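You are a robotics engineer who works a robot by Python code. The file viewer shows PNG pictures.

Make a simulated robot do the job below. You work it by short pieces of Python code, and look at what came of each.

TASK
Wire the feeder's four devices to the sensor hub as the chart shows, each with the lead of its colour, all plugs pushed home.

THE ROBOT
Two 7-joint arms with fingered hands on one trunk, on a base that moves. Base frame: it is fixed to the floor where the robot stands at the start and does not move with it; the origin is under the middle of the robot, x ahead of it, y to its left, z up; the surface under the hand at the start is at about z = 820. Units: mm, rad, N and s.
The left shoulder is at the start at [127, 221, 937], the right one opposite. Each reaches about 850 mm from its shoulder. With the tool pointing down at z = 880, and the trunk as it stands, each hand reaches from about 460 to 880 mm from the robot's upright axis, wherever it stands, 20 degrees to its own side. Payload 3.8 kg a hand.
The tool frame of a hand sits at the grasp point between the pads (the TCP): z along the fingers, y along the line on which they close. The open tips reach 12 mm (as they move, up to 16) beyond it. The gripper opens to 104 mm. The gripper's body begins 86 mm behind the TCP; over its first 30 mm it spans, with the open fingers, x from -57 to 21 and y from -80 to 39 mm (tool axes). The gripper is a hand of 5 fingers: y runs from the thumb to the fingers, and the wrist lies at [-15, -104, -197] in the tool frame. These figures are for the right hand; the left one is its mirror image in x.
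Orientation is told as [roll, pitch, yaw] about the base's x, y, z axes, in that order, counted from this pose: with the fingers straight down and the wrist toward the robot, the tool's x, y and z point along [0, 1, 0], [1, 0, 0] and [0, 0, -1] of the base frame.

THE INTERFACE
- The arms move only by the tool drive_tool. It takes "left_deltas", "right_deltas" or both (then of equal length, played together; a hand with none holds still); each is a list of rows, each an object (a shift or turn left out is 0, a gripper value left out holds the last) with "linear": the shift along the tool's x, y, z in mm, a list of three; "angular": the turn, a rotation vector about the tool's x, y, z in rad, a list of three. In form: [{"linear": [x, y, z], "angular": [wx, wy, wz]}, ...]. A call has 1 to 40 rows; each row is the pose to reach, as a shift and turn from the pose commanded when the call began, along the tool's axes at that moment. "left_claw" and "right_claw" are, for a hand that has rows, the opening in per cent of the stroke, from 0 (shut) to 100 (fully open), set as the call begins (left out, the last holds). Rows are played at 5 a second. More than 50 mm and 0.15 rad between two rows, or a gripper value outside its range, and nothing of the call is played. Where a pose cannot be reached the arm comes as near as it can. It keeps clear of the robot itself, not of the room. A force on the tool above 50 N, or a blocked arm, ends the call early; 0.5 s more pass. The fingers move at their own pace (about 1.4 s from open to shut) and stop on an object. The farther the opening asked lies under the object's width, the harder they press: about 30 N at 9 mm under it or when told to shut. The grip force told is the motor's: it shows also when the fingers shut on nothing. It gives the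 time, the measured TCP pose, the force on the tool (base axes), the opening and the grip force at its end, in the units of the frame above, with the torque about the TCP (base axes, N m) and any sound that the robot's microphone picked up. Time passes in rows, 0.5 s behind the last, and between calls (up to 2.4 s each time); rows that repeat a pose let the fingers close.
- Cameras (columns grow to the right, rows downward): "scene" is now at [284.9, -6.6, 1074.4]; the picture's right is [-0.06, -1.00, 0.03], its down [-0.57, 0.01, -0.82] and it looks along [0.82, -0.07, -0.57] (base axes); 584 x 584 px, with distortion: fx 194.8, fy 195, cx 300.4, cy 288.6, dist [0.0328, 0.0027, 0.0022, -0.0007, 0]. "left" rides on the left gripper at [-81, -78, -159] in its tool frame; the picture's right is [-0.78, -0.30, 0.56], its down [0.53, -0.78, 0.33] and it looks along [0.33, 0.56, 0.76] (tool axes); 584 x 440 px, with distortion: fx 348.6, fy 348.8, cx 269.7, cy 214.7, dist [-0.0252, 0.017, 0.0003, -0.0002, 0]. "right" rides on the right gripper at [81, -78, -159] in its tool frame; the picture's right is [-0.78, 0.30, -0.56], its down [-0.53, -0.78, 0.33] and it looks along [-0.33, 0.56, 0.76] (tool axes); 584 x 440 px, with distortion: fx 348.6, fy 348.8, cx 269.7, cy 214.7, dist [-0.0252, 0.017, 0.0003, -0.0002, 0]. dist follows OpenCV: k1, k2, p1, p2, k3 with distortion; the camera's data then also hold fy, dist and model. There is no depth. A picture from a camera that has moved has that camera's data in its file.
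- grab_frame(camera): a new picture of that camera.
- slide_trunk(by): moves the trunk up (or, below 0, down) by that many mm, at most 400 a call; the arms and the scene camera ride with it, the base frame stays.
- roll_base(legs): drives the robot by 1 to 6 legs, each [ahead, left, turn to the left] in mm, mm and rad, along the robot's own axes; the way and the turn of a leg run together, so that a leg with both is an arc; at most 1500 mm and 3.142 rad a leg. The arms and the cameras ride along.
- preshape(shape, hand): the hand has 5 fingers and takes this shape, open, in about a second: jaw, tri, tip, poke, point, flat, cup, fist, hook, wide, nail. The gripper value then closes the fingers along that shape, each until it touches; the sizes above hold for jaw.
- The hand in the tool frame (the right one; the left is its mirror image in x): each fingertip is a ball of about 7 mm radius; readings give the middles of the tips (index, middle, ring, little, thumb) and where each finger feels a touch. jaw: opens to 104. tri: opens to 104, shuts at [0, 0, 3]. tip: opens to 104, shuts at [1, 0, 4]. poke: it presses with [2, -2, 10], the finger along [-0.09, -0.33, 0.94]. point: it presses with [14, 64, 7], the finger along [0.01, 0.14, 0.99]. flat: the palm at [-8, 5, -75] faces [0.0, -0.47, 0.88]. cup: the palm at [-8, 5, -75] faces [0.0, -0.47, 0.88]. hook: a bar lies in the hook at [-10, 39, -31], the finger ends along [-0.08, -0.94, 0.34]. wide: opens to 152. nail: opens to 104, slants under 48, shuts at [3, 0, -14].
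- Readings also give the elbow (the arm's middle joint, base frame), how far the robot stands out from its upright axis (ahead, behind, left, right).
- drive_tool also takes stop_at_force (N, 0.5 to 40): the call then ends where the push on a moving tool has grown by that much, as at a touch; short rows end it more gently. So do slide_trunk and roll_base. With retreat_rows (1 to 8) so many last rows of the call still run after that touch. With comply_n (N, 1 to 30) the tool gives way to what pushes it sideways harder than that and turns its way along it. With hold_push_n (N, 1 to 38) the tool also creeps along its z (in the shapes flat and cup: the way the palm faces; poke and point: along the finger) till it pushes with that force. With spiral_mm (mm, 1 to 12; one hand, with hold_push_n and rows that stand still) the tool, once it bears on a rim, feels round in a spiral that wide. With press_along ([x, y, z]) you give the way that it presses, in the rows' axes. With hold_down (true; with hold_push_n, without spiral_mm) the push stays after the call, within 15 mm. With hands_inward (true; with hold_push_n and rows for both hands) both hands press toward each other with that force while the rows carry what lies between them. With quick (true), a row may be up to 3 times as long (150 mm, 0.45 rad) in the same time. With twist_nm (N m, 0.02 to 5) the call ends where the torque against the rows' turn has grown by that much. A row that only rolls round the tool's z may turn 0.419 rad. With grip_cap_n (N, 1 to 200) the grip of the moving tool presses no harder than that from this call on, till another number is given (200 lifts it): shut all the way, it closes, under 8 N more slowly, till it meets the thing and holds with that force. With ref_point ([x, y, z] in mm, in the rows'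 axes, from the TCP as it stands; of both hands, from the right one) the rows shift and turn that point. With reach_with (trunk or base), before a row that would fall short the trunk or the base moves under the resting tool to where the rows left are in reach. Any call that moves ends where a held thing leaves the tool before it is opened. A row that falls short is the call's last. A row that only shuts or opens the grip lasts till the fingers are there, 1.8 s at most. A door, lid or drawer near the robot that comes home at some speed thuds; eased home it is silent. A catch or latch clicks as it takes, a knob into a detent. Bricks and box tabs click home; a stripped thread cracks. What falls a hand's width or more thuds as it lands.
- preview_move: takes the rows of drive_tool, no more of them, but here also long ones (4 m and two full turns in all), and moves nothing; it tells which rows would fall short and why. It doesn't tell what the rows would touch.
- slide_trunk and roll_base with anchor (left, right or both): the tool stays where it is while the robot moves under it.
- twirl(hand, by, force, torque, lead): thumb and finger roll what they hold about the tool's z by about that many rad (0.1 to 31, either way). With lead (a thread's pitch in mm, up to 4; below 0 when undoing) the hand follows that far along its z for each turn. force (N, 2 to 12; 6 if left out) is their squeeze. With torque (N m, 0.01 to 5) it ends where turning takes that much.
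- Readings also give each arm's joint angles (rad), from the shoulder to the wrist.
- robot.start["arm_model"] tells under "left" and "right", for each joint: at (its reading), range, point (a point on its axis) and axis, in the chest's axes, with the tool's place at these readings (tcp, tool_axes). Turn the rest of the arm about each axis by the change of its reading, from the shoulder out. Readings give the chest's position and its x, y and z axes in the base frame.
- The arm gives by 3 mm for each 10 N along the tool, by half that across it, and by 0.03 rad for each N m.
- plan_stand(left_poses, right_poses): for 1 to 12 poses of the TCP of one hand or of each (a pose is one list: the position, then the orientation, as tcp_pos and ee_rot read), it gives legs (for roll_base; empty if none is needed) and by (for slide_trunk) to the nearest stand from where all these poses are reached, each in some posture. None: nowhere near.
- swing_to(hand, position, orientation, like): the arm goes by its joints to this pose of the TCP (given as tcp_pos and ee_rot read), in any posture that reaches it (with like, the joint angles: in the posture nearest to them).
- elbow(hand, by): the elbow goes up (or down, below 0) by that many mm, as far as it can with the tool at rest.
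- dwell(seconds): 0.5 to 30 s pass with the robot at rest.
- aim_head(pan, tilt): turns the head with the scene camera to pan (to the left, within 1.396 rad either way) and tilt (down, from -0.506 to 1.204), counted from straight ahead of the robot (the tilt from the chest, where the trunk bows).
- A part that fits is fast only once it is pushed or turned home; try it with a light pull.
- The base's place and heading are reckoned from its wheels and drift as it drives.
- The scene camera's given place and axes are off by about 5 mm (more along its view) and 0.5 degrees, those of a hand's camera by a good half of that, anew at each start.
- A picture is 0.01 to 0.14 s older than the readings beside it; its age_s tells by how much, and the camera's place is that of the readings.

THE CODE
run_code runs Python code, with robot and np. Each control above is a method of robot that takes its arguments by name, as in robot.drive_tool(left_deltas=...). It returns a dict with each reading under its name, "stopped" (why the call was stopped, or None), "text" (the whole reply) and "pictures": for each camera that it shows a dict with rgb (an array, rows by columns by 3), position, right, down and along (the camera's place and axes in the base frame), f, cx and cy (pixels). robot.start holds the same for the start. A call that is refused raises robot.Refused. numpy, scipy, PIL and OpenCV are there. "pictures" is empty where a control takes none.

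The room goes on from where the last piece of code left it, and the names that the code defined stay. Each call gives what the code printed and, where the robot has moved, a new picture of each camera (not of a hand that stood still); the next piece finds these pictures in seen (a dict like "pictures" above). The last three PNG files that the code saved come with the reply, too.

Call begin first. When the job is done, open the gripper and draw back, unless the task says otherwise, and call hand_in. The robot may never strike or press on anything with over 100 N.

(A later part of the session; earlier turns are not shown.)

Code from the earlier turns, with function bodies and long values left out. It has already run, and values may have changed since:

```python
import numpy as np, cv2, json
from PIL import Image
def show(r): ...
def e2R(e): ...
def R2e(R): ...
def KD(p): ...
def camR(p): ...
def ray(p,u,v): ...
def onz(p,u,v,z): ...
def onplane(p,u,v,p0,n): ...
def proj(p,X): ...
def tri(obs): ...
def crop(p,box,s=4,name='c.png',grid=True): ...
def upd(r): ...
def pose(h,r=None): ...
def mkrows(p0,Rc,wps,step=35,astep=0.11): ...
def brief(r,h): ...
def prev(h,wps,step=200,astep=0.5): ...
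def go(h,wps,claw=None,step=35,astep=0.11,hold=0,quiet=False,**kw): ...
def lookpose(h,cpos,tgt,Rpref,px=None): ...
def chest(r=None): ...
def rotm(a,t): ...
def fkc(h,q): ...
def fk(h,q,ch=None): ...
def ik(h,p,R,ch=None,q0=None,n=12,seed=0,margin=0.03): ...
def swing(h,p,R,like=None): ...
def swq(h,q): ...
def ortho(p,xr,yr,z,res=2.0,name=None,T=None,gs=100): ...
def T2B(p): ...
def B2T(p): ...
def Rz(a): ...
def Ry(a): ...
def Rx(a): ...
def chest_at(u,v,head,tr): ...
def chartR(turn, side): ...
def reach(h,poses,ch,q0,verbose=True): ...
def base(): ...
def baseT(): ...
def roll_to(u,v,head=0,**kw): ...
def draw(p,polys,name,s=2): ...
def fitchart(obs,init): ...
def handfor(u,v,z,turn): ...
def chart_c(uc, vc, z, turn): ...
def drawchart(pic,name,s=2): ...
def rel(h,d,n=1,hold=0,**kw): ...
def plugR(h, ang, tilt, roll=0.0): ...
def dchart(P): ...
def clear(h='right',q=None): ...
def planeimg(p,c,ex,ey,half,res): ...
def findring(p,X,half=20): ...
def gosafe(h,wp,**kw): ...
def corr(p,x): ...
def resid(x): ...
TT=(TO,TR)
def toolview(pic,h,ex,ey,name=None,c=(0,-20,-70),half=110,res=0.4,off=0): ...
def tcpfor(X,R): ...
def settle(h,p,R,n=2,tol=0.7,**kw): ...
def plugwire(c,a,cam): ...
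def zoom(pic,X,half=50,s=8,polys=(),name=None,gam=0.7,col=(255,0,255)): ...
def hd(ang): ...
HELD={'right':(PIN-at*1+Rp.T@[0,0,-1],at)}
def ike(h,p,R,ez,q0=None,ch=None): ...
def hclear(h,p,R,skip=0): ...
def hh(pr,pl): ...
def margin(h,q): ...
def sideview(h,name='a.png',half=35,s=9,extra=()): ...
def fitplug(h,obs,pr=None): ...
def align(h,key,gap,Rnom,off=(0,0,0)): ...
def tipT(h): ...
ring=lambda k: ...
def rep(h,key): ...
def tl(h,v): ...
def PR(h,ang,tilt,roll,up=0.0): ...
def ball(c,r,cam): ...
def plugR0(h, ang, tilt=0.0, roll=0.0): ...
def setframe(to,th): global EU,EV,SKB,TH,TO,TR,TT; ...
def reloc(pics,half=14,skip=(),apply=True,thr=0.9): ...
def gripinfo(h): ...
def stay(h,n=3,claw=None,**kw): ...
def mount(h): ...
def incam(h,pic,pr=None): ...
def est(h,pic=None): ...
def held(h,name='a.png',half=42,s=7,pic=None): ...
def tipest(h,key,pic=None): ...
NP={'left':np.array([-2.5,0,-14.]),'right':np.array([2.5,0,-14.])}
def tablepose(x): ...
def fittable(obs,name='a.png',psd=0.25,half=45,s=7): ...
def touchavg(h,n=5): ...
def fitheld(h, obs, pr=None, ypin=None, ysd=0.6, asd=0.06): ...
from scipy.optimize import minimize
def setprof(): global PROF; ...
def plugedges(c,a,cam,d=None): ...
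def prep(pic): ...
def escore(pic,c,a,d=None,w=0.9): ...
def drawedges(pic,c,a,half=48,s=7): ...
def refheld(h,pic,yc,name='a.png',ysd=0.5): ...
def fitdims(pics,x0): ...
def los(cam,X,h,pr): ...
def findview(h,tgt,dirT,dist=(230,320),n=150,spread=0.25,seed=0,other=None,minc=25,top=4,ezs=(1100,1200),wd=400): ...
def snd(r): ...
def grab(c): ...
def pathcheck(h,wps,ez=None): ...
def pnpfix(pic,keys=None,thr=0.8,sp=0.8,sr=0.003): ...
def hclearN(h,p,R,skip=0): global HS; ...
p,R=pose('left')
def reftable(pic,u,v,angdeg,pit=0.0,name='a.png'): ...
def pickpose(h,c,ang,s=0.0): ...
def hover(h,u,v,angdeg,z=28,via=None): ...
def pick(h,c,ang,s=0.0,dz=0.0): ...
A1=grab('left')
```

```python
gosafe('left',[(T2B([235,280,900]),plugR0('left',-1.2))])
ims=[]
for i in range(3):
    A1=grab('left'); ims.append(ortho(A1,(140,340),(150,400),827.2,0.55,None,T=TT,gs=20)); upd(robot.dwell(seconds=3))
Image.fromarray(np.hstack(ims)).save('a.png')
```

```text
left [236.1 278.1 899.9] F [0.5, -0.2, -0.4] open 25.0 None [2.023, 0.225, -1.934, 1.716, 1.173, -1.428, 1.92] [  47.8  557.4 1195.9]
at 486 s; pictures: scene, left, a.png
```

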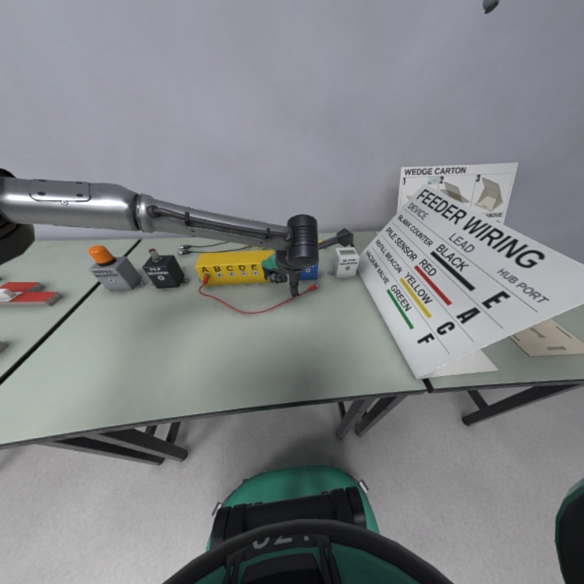

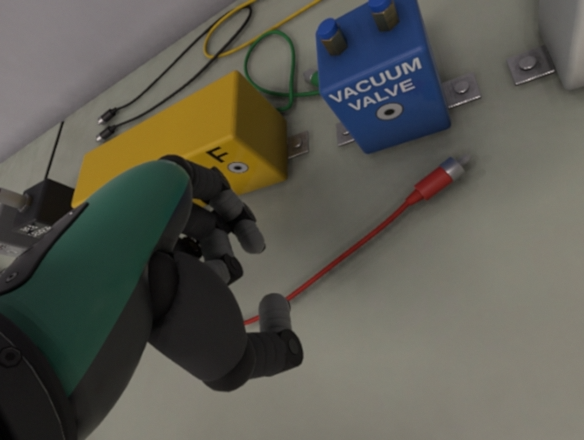

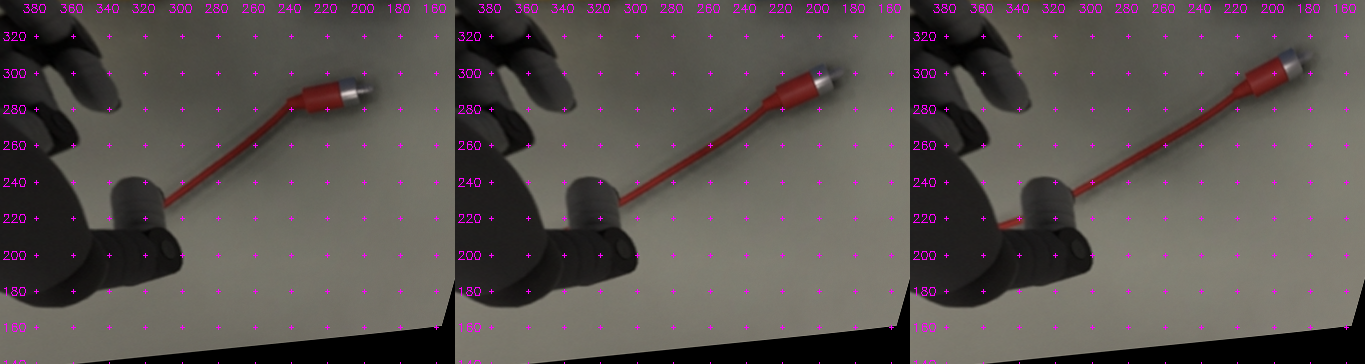

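```python
ims=[]
for i in range(3):
    upd(robot.dwell(seconds=8)); A1=grab('left'); ims.append(ortho(A1,(200,360),(130,290),827.2,0.4,None,T=TT,gs=20))
Image.fromarray(np.hstack(ims)).save('a.png')
```

```text
at 512 s; pictures: scene, a.png
```

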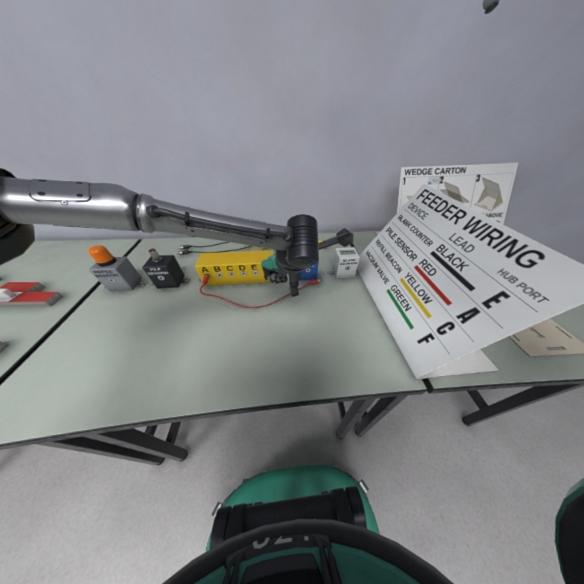

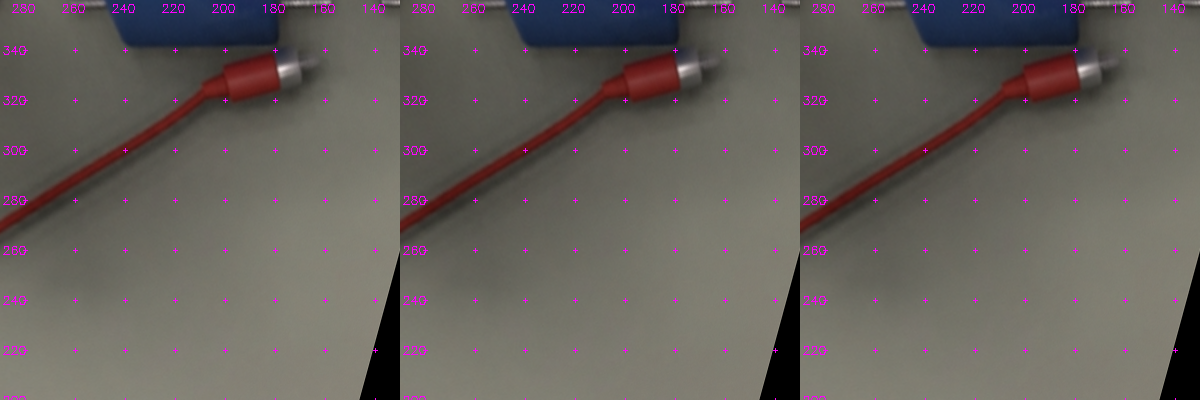

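```python
def cordpick(h,u,v,angdeg,look=True):
    p,R=pickpose(h,T2B([u,v,827]),np.radians(angdeg))
    go(h,[(p+[0,0,14],R)],step=8,astep=0.06,quiet=True,claw=22)
    go(h,[(p+[0,0,-4],R)],step=2.5,stop_at_force=2.0,quiet=True); gripinfo(h)
    stay(h,10,claw=0,grip_cap_n=5,hold_push_n=3); gripinfo(h)
    rel(h,[0,0,14],3,1); gripinfo(h)
hover('left',288,260,-57,z=22)
A1=grab('left'); ortho(A1,(250,350),(170,300),823,0.15,'a.png',T=TT,gs=10);
```

```text
{'table': (0, 2), 'hub': (28, 3), 'vac': (29, 4)}
left [286.9 265.6 835.3] F [-0.4, -0.5, 0.0] open 25.0 None [1.855, 0.026, -1.99, 1.323, 1.161, -1.412, 1.969] [  57.   500.2 1145.1]
at 514 s; pictures: scene, left, a.png
```

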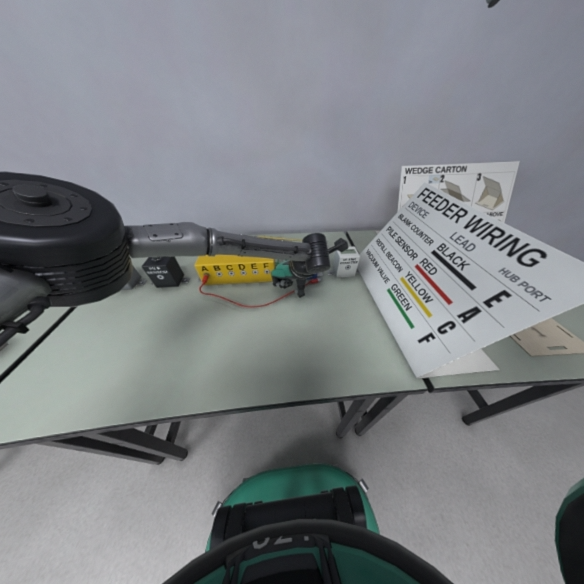

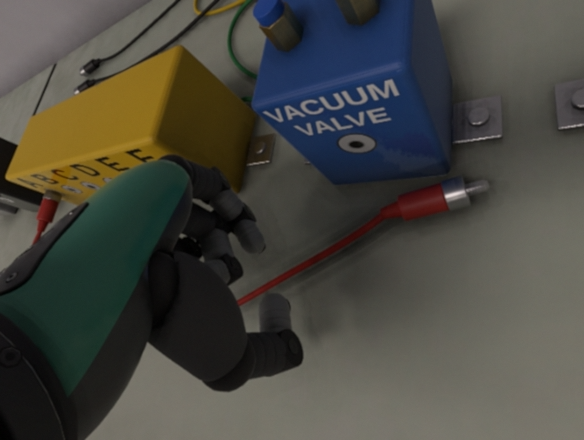

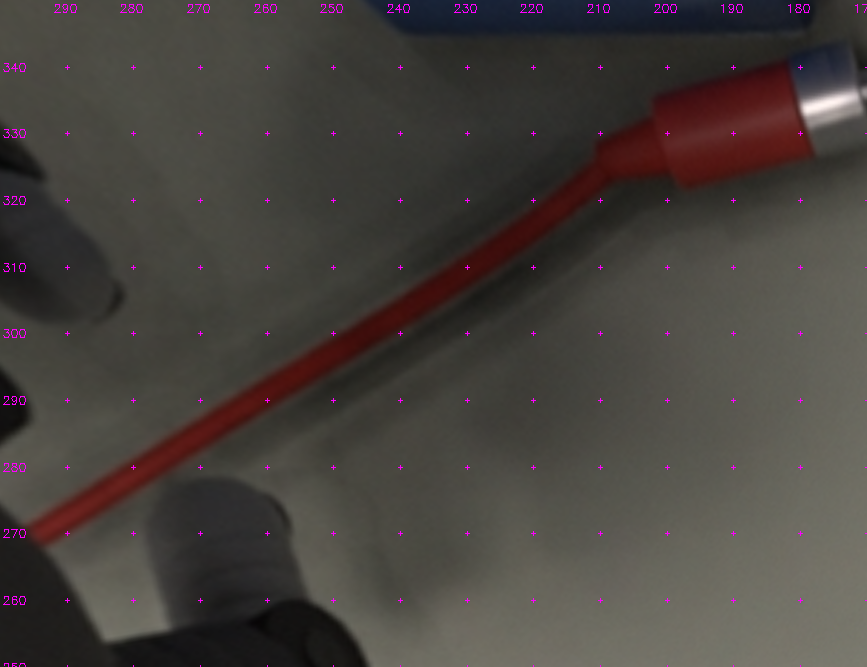

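```python
p,R=pickpose('left',T2B([298,246,827]),np.radians(-59)); print(hclearN('left',p,R,2))
cordpick('left',298,246,-59)
p,R=pose('left')
gosafe('left',[(T2B([250,290,824]),R),(T2B([200,370,817]),R)],step=10)
upd(robot.dwell(seconds=3))
A1=grab('left'); ortho(A1,(170,290),(270,400),827.2,0.15,'a.png',T=TT,gs=10);
```

```text
{'table': (0, 2), 'vac': (12, 4), 'vacf': (35, 4)}
tcp [296.3 247.7 814.1] grip 0.1 open 23.2 F [-1.1  0.   0.9] | idx [-3.0, 19.2, -14.1] [-5.9, 14.8, -7.3] | thb [-3.2, -18.9, -15.0] None | other [] stopped in row 7 (left hand): the force on the tool changed by as much
tcp [296.1 247.6 814.5] grip 4.4 open 0.1 F [0.1 0.5 3.1] | idx [-3.3, 4.4, -14.2] [-7.3, 9.3, -6.1] | thb [-3.2, -10.2, -15.5] None | other [] None
tcp [295.9 249.4 826.3] grip 4.5 open 0.1 F [ 0.1  0.3 -0.4] | idx [-4.7, 4.9, -13.1] None | thb [-3.2, -10.2, -15.5] None | other [] None
left [199.1 368.4 816.7] F [-1.2, 0.3, 0.6] open 0.1 None [1.874, 0.454, -2.025, 1.944, 0.956, -1.48, 2.154] [  40.6  621.1 1147.7]
at 528 s; pictures: scene, left, a.png
```

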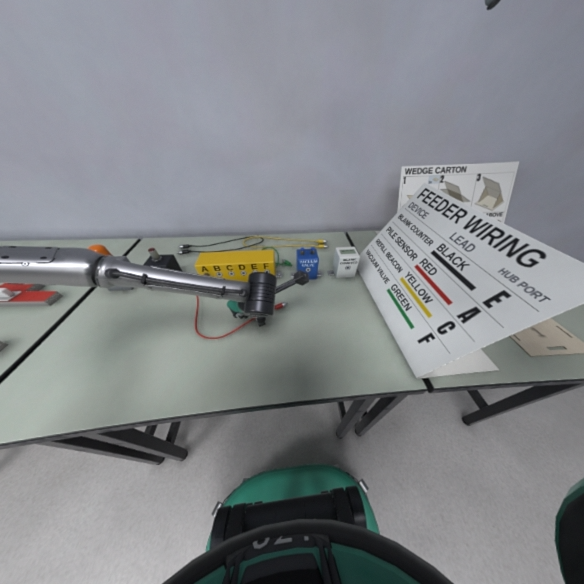

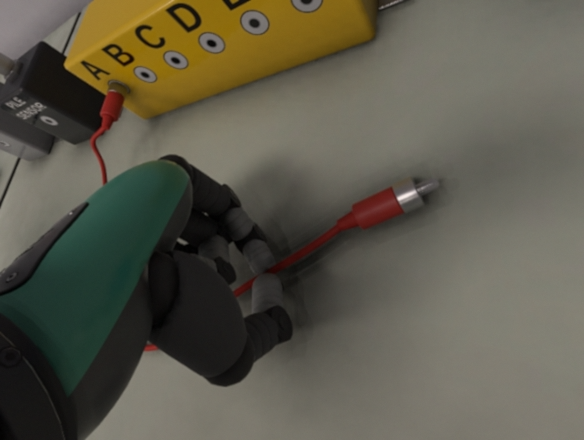

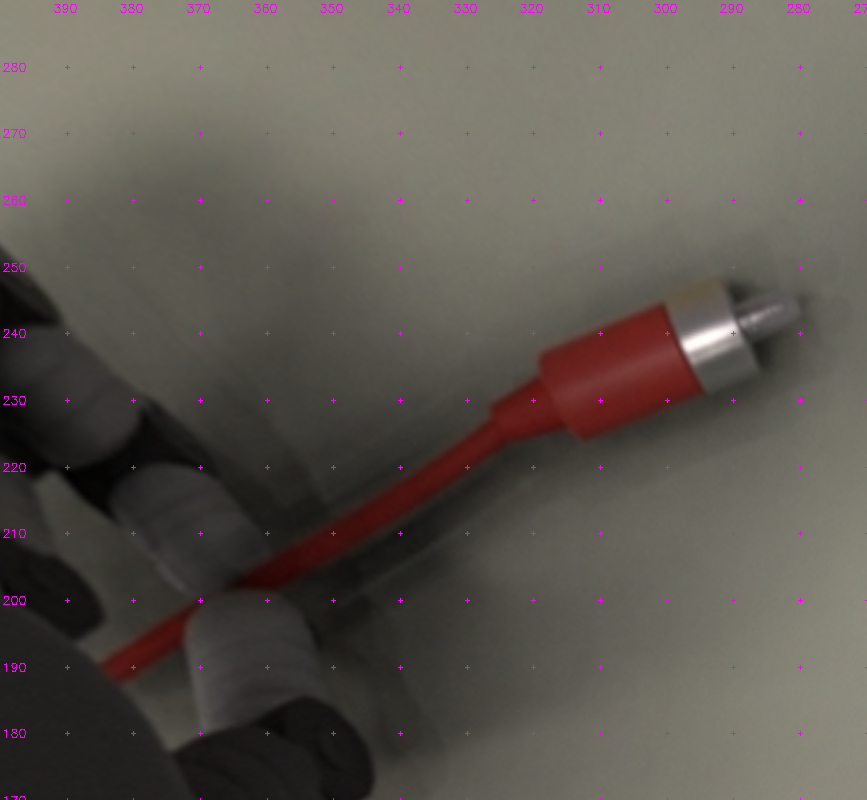

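```python
def slideto(h,u,v,angdeg,claw=27,z=815.3):
    p,R=pickpose(h,T2B([u,v,827]),np.radians(angdeg)); p[2]=z; p0,Rc=pose(h)
    rows=[{'linear':[0,0,0]}]*2+mkrows(p0,Rc,[(p,R)],14,0.06)
    r=upd(robot.drive_tool(**{h+'_deltas':rows,h+'_claw':claw})); gripinfo(h)
slideto('left',234.3,306.5,-67)
A1=grab('left'); ortho(A1,(190,290),(260,370),827.2,0.15,'a.png',T=TT,gs=10);
```

```text
tcp [233.1 307.9 816. ] grip 0.1 open 28.4 F [-1.   0.5 -0.5] | idx [-1.8, 20.9, -13.6] None | thb [-2.5, -21.8, -14.6] None | other [] None
at 530 s; pictures: scene, left, a.png
```

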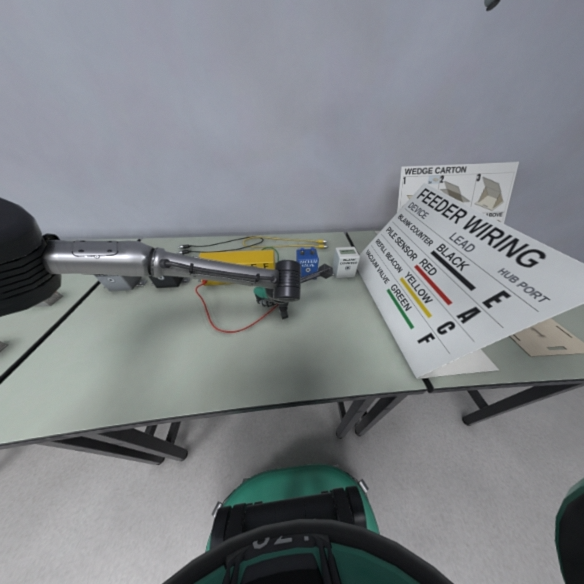

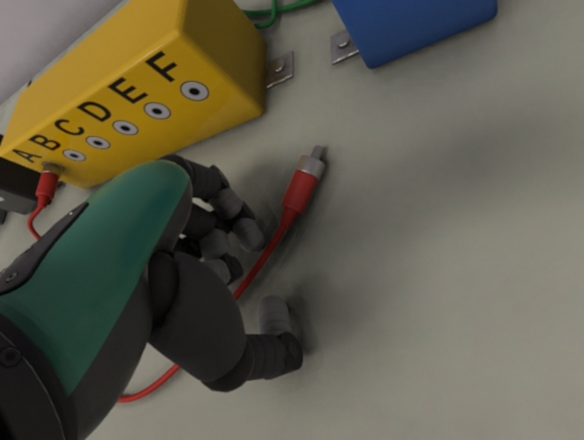

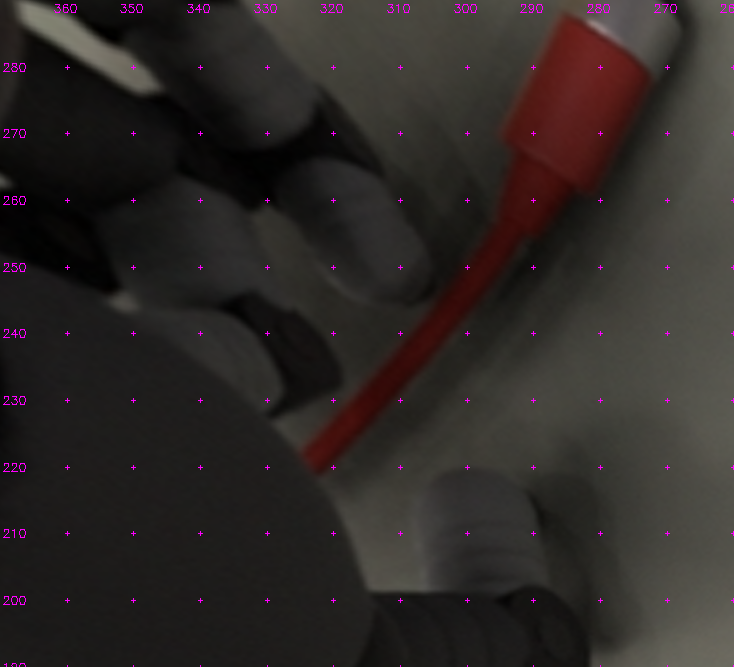

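```python
pl=grab('left'); ps=grab('scene'); pr_=grab('right')
Image.fromarray(pl['rgb']).resize((1168,880),Image.BICUBIC).save('a.png')
Image.fromarray(ps['rgb']).resize((1168,1168),Image.BICUBIC).save('b.png')
Image.fromarray(pr_['rgb']).resize((1168,880),Image.BICUBIC).save('c.png')
print(B2T(pl['position']),B2T(ps['position']),B2T(pr_['position']))
```

```text
[190.9 201.1 976.3] [-126.9  288.1 1257.5] [  76.6  115.6 1452.6]
at 532 s; pictures: a.png, b.png, c.png
```

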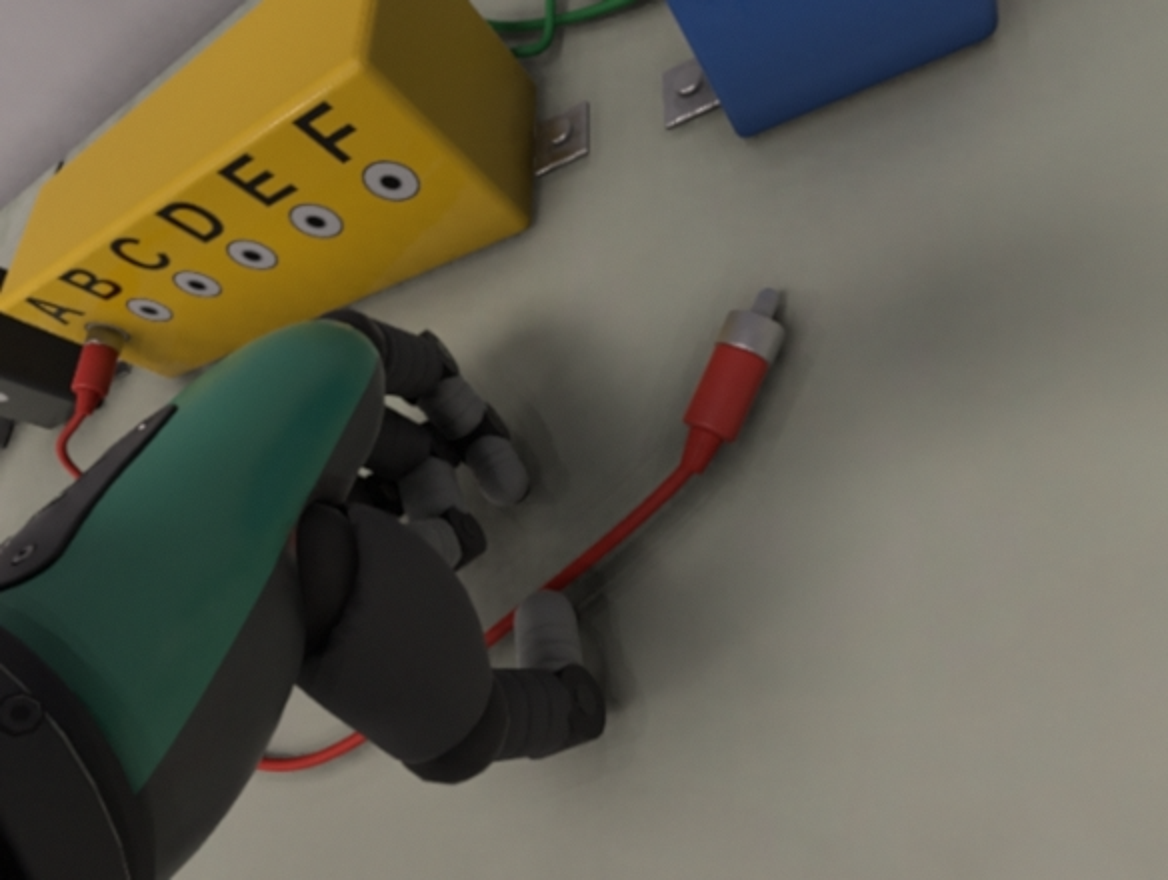

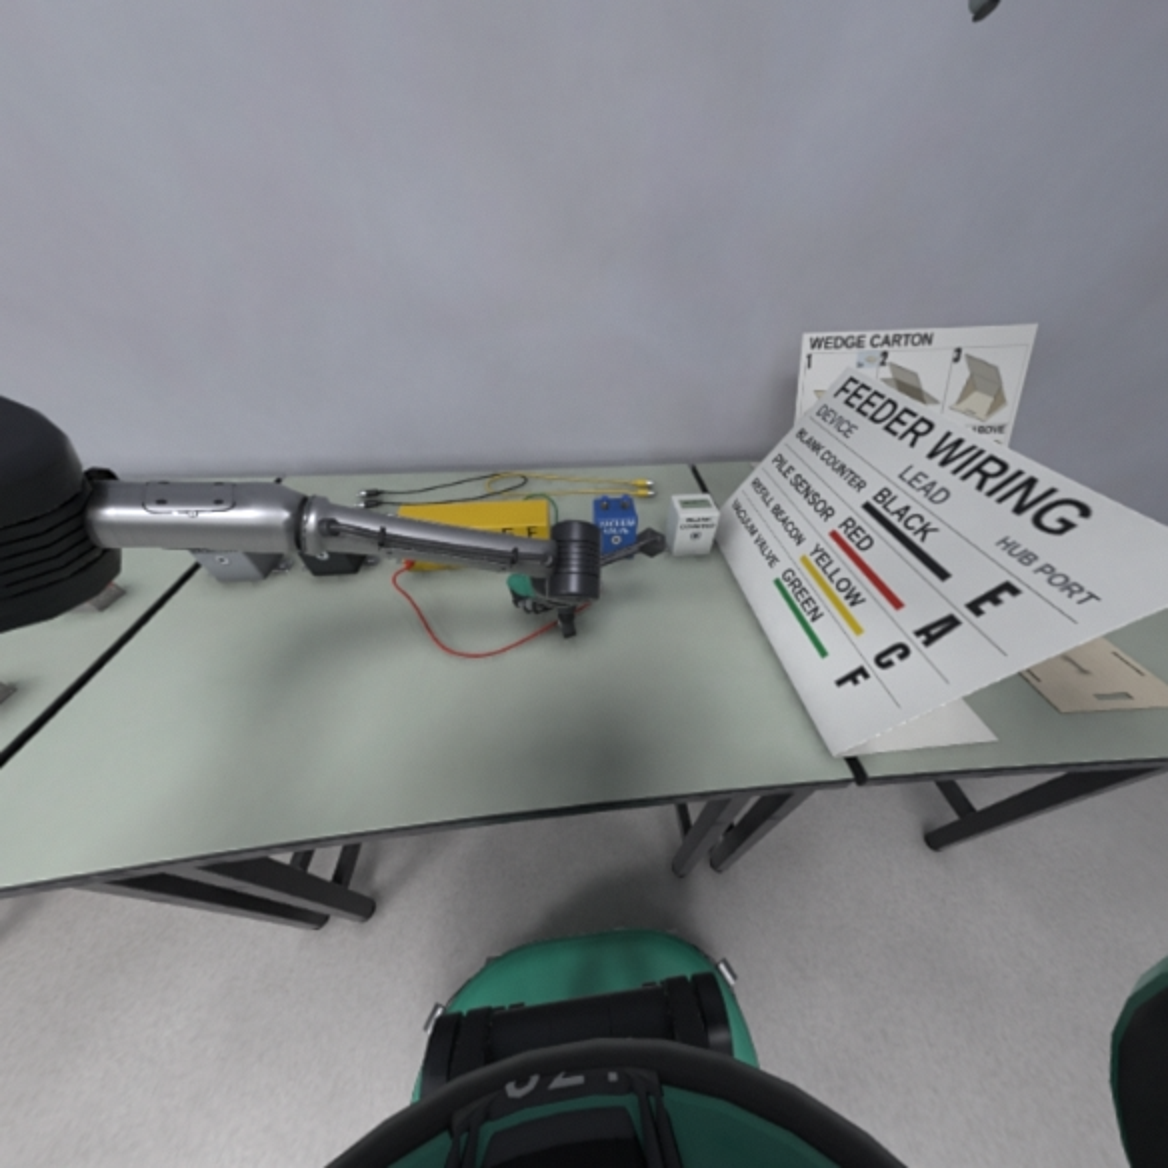

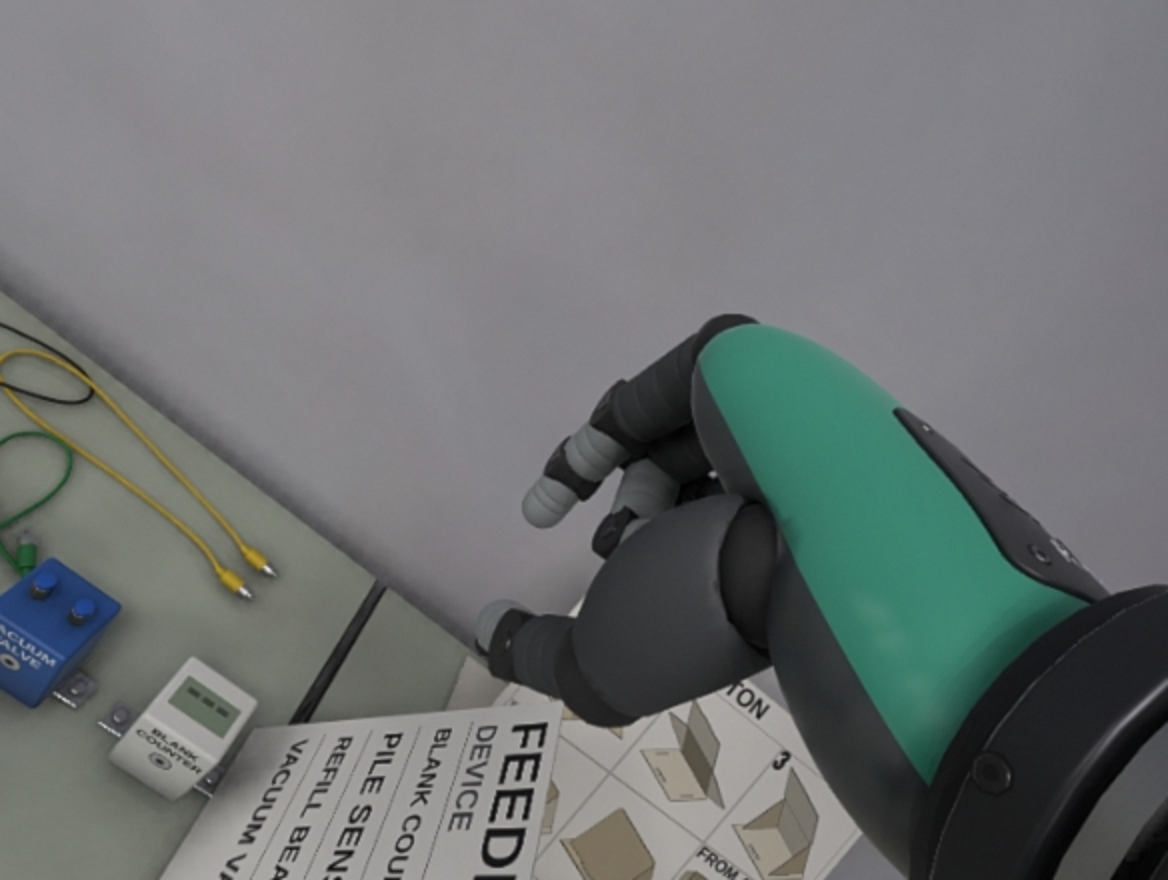

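```python
def pT(pic,u,v,z=827): return B2T(onz(pic,u,v,z))
print(pT(pl,770/2,292/2),pT(pl,727/2,392/2),pT(pl,694/2,467/2,826))
c,an=reftable(pl,*pT(pl,727/2,392/2)[:2],-38,name=None)
upd(robot.dwell(seconds=3)); pl2=grab('left')
Image.fromarray(np.hstack([pl['rgb'],pl2['rgb']])).save('a.png')
```

```text
[287.8 237.6 827. ] [263.8 250.2 827. ] [246.7 260.  826. ]
plug [263.3 251.2 827. ] heading -28.6 score 506
at 535 s; pictures: scene, a.png
```

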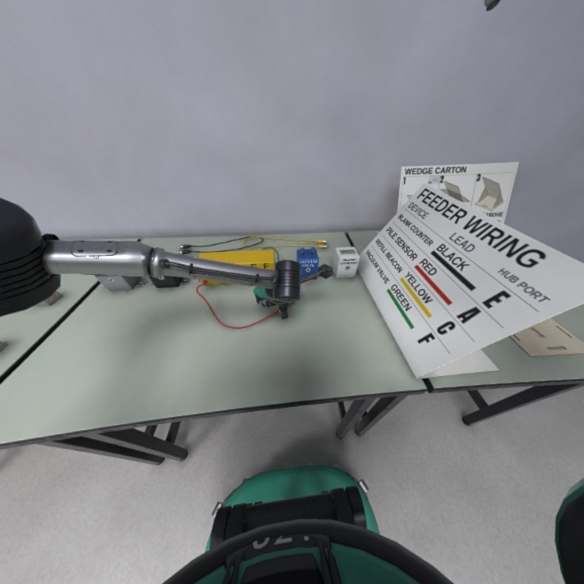

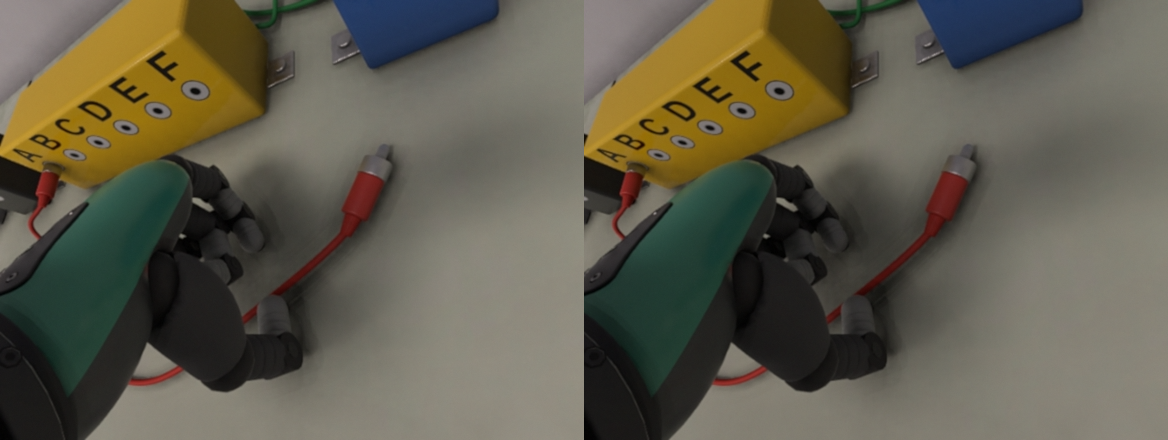

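```python
h='left'
p,R=pickpose(h,T2B([262,248,827]),np.radians(-30)); print(hclearN(h,p,R,2))
pathcheck(h,[(p,R)])
slideto(h,262,248,-30,claw=27)
pl=grab('left'); 
Image.fromarray(zoom(pl,T2B([262,248,827]),90,5)).save('a.png')
```

```text
{'table': (0, 2), 'hub': (58, 3), 'vac': (59, 4)}
{'table': -8, 'hub': 63, 'vac': 59, 'ik': np.float64(-0.0)} [1.85, -0.21, -2.12, 1.06, 1.46, -1.56, 2.32]
tcp [259.6 247.7 813.9] grip 0.0 open 28.4 F [ 0.3 -0.2  0.2] | idx [-1.8, 20.9, -13.6] None | thb [-2.5, -21.8, -14.6] None | other [] None
at 538 s; pictures: scene, left, a.png
```

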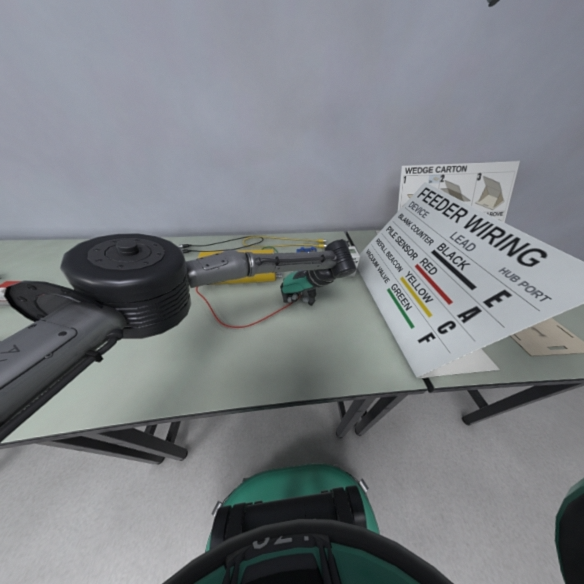

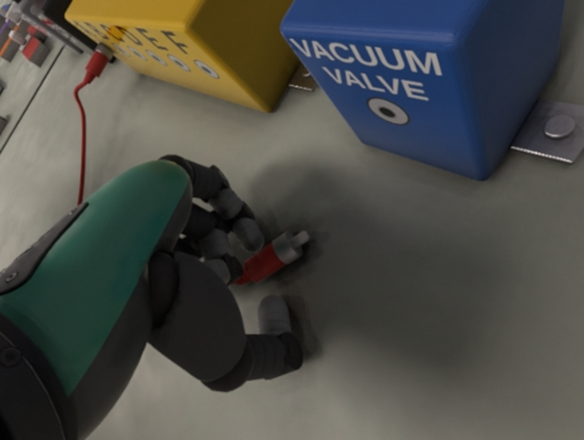

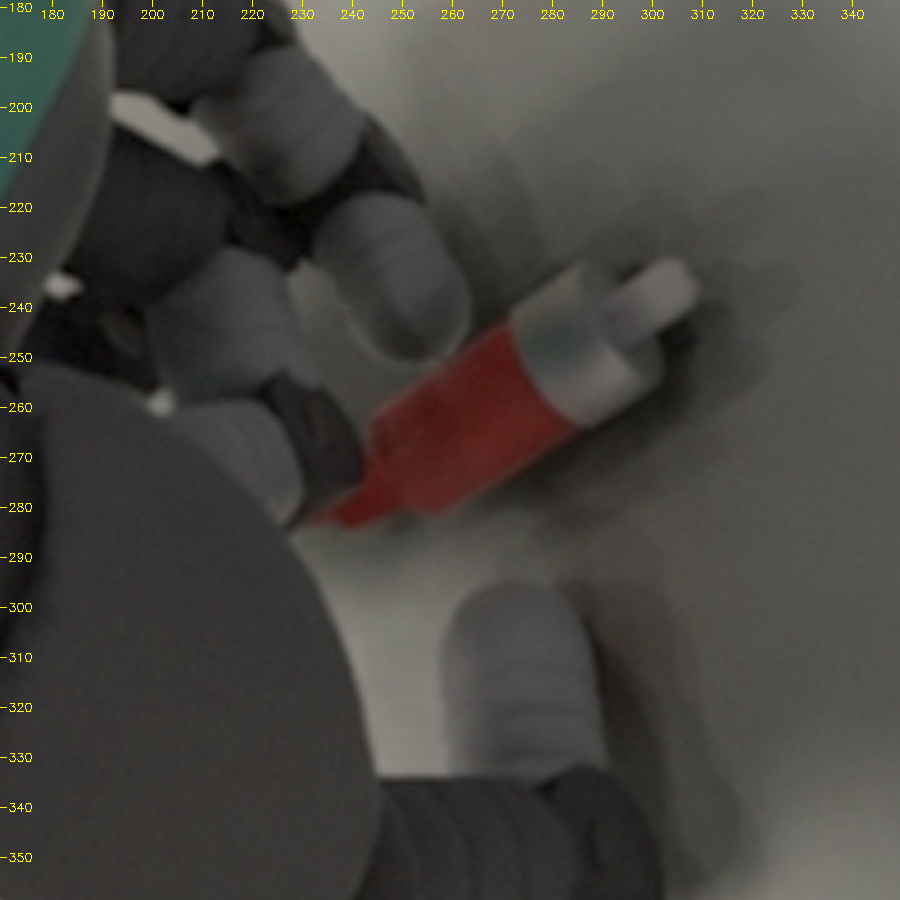

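```python
pl2=grab('left')
X=pT(pl2,263,262)
c,an=reftable(pl2,X[0],X[1],-30,name='a.png')
p,R,d=est(h,pl2); print('in tool',R.T@(c-p),R.T@hd(an),d)
c0,an0=reftable(pl,X[0],X[1],-30,name=None)
```

```text
plug [266.2 248.1 827. ] heading -29.5 score 536
in tool [ -6.    3.6 -13.7] [-1.  0. -0.] [-0.9  0.8 -1. ]
plug [266.2 248.1 827. ] heading -29.4 score 531
at 538 s; pictures: a.png
```

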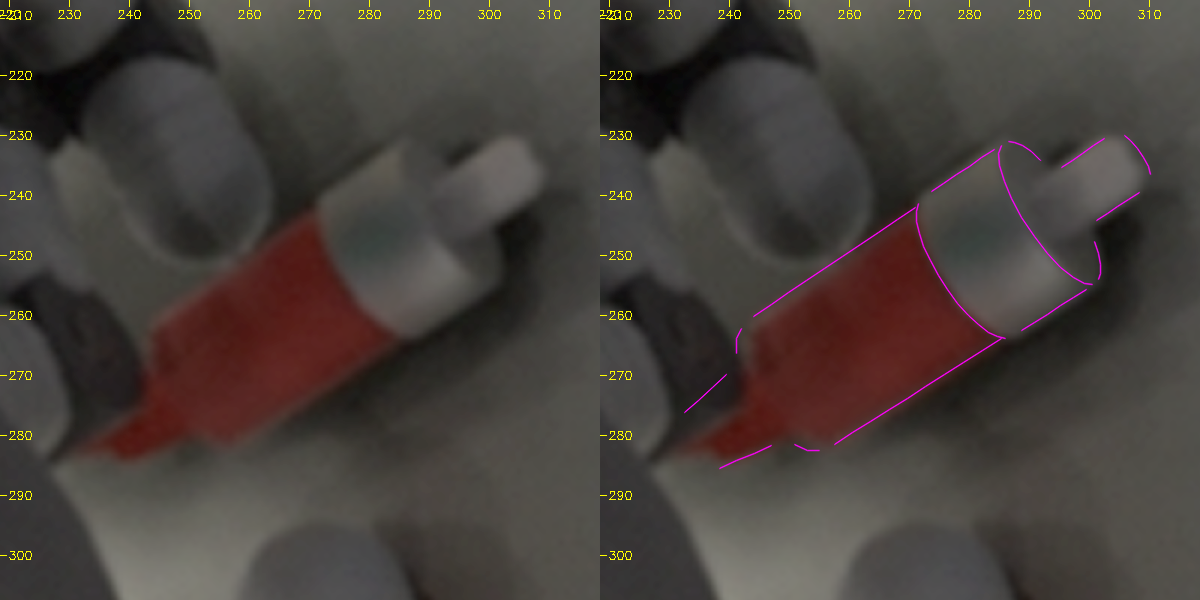

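```python
def pick2(h,c,ang,s=0.0,dz=0.0,up=2.0):
    p,R=pickpose(h,c,ang,s)
    go(h,[(p+[0,0,up],R)],step=6,astep=0.05,quiet=True,hold=1); print('hover err',B2T(est(h)[0])-B2T(p))
    go(h,[(p+[0,0,-4],R)],step=2.0,stop_at_force=2.0,quiet=True); gripinfo(h)
    if dz: rel(h,[0,0,dz],1,1)
    stay(h,10,claw=0,grip_cap_n=5); gripinfo(h)
    rel(h,[0,0,6],2,1); T=touchavg(h,4); HELD[h]=(NP[h]+R.T@hd(ang)*(1-s)+[0,-1,2.5],R.T@hd(ang)); return T
T=pick2(h,c,an,up=3)
pic=held(h)
```

```text
hover err [-0.7  1.2  3.6]
tcp [265.5 249.2 813.8] grip 0.0 open 28.4 F [-0.4  0.3  0.6] | idx [-1.8, 20.9, -13.6] [-5.8, 17.0, -6.6] | thb [-2.5, -21.8, -14.6] None | other [] stopped in row 4 (left hand): the force on the tool changed by as much
tcp [265.6 249.2 813.9] grip 5.4 open 9.0 F [-0.   0.1  1.1] | idx [-4.6, 10.5, -13.5] [-3.6, 8.0, -13.4] | thb [-1.4, -14.4, -15.0] [-3.5, -7.9, -13.9] | other [] None
touch idx [ -2.9   5.9 -14.2] thb [ -2.2  -7.8 -15.1] mean z -14.64 tips [-2.8, 11.3, -13.8] [-1.4, -14.4, -15.0] grip 4.6 open 9.1
at 546 s; pictures: scene, left, a.png
```

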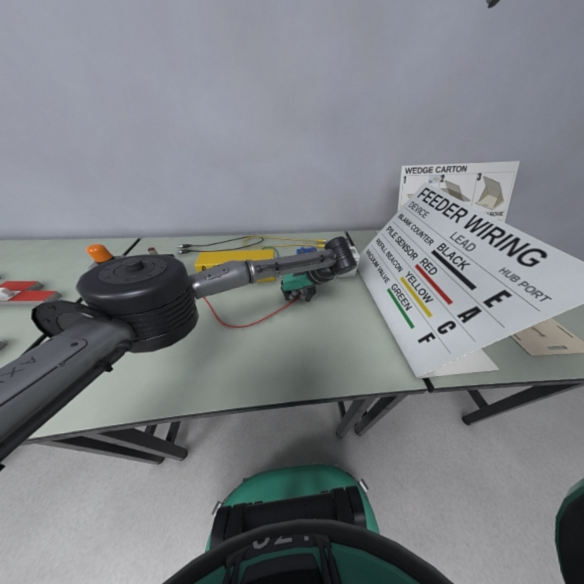

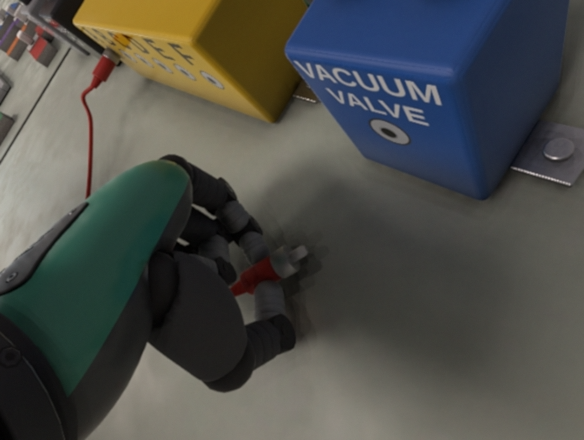

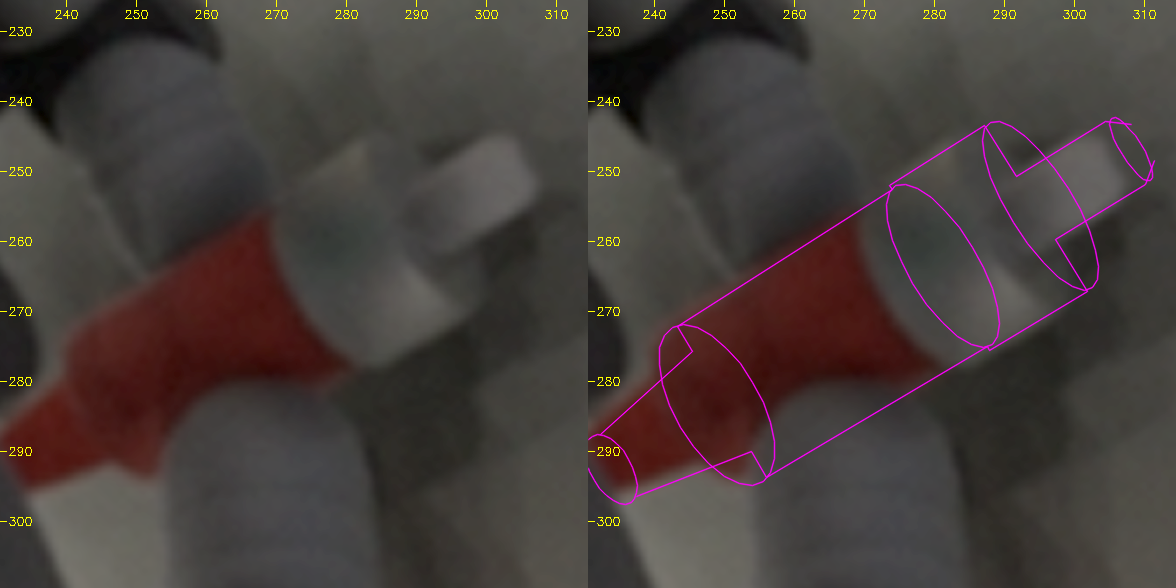

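```python
stay(h,5,claw=0,grip_cap_n=10); T=touchavg(h,4)
pic=grab(h); refheld(h,pic,-1.5,ysd=0.3)
```

```text
touch idx [ -2.7   6.  -15.1] thb [ -1.8  -7.7 -15. ] mean z -15.1 tips [-3.3, 9.5, -13.6] [-1.7, -12.6, -14.5] grip 10.1 open 8.5
held [-2.58, -1.46, -13.91] [-0.998, -0.063, -0.02] tip [-32.51, -3.34, -14.52] score 495
at 549 s; pictures: scene, a.png
```

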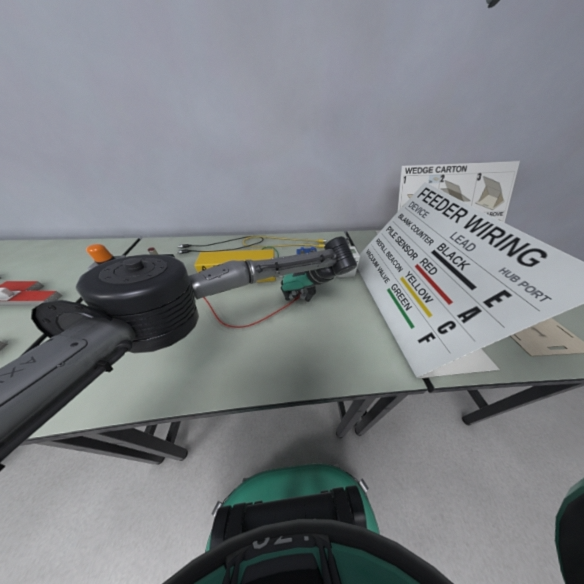

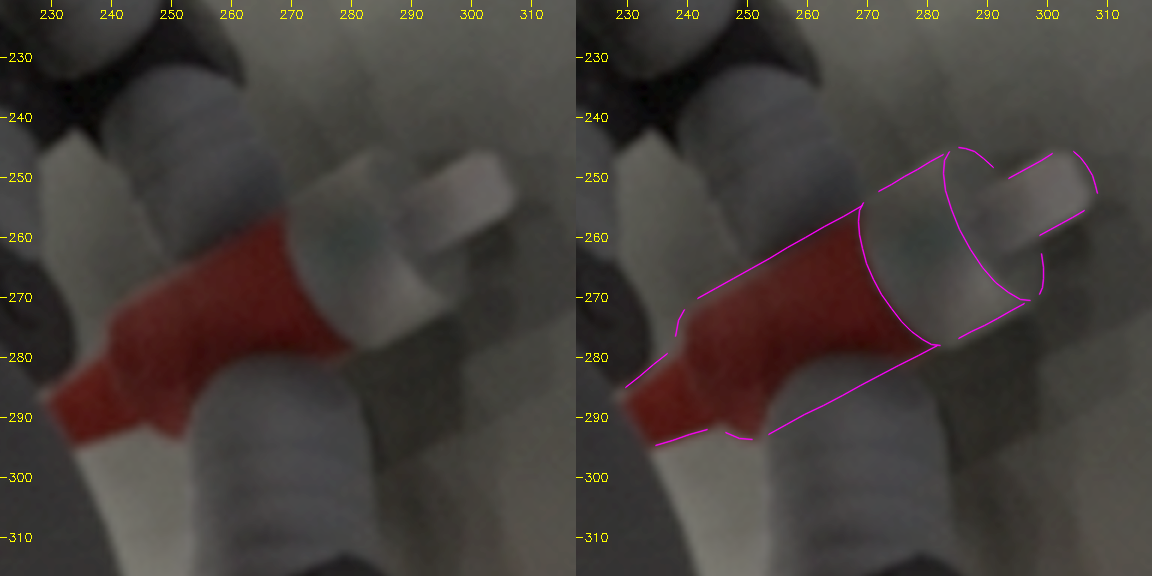

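```python
rel(h,[0,0,-5],3,1); gripinfo(h)
stay(h,6,claw=18,grip_cap_n=5); gripinfo(h)
pl2=grab('left'); X=pT(pl2,263,266)
c,an=reftable(pl2,X[0],X[1],-30,name='a.png')
p,R,d=est(h,pl2); print('in tool',R.T@(c-p),R.T@hd(an),d,B2T(p))
```

```text
tcp [264.5 251.  814.5] grip 9.8 open 8.5 F [ 0.5  0.4 -0.4] | idx [-3.3, 9.5, -13.6] [-3.2, 6.6, -14.6] | thb [-1.7, -12.6, -14.5] [-1.7, -7.7, -14.7] | other [] None
tcp [264.5 251.1 814.6] grip 0.1 open 20.2 F [ 0.2 -0.1 -0.1] | idx [-3.7, 17.1, -13.8] None | thb [-2.4, -17.8, -14.9] None | other [] None
plug [265. 249. 827.] heading -20.3 score 364
in tool [ -1.2  -0.9 -12.3] [-1.   0.2  0. ] [-0.1 -1.4  0.2] [264.4 250.4 814.7]
at 552 s; pictures: scene, left, a.png
```

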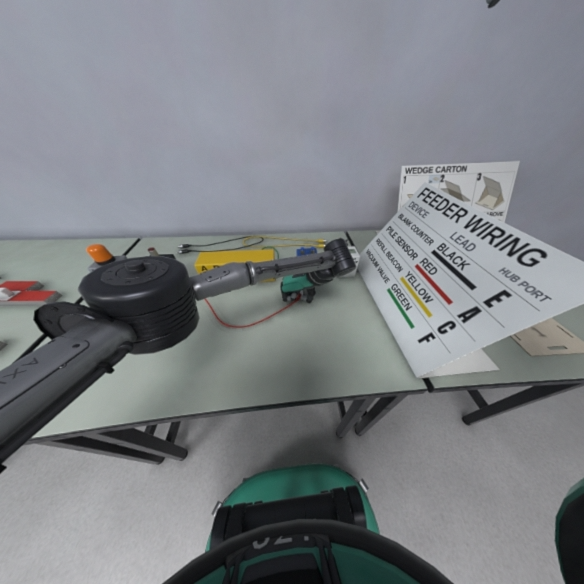

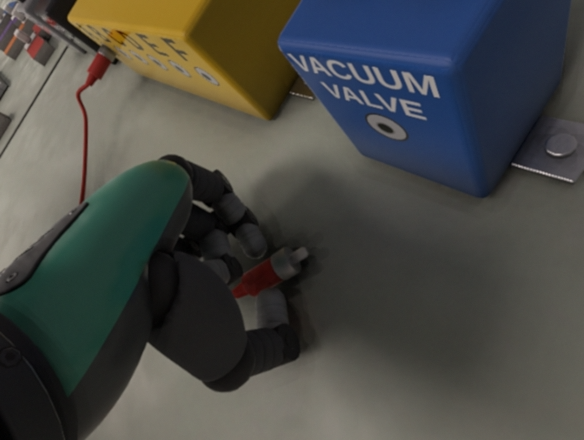

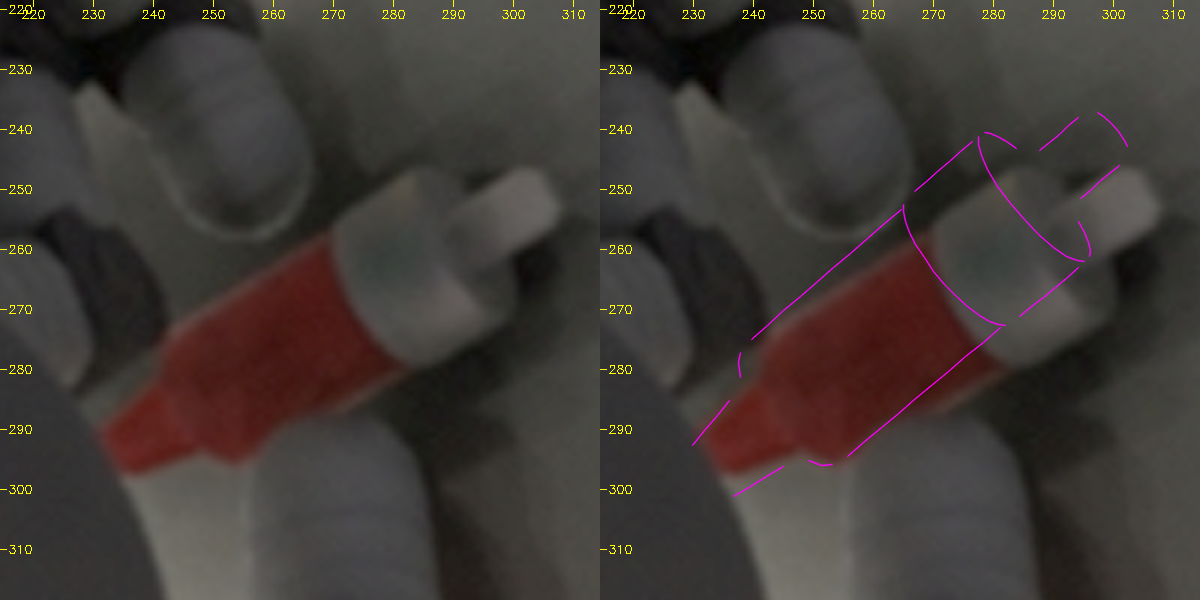

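```python
X=pT(pl2,263,275); c,an=reftable(pl2,X[0],X[1],-32,name=None)
p,R,d=est(h,pl2); ct=R.T@(c-p); print('in tool',ct)
d=R@np.array([ct[0]+5.0,ct[1]+1.5,0]); d[2]=0; print(d)
rel(h,d,2,1); gripinfo(h)
stay(h,10,claw=0,grip_cap_n=5); gripinfo(h)
rel(h,[0,0,6],2,1); T=touchavg(h,4)
HELD[h]=(np.array([-4.8,-1.5,-12.3]),np.array([-0.998,-0.063,-0.02]))
pic=grab(h); refheld(h,pic,-1.5,ysd=0.3)
```

```text
plug [265.1 247.1 827. ] heading -30.6 score 552
in tool [ -2.2  -2.5 -12.3]
[-3.   0.2  0. ]
tcp [262.5 251.3 813.2] grip 0.1 open 20.2 F [ 0.2  0.7 -0.6] | idx [-3.7, 17.1, -13.8] None | thb [-2.4, -17.8, -14.9] None | other [] None
tcp [262.6 251.3 813.3] grip 5.3 open 9.2 F [-0.1  0.2  0.1] | idx [-4.0, 11.9, -13.8] [-4.2, 5.9, -14.5] | thb [-3.8, -13.1, -15.1] [-2.3, -7.8, -14.3] | other [] None
touch idx [ -3.8   6.  -14.2] thb [ -3.   -7.9 -13.8] mean z -14.0 tips [-3.5, 10.5, -13.1] [-3.8, -13.1, -15.1] grip 4.7 open 9.1
held [-5.76, -1.52, -12.9] [-0.999, -0.041, -0.018] tip [-35.73, -2.76, -13.45] score 506
at 558 s; pictures: scene, left, a.png
```

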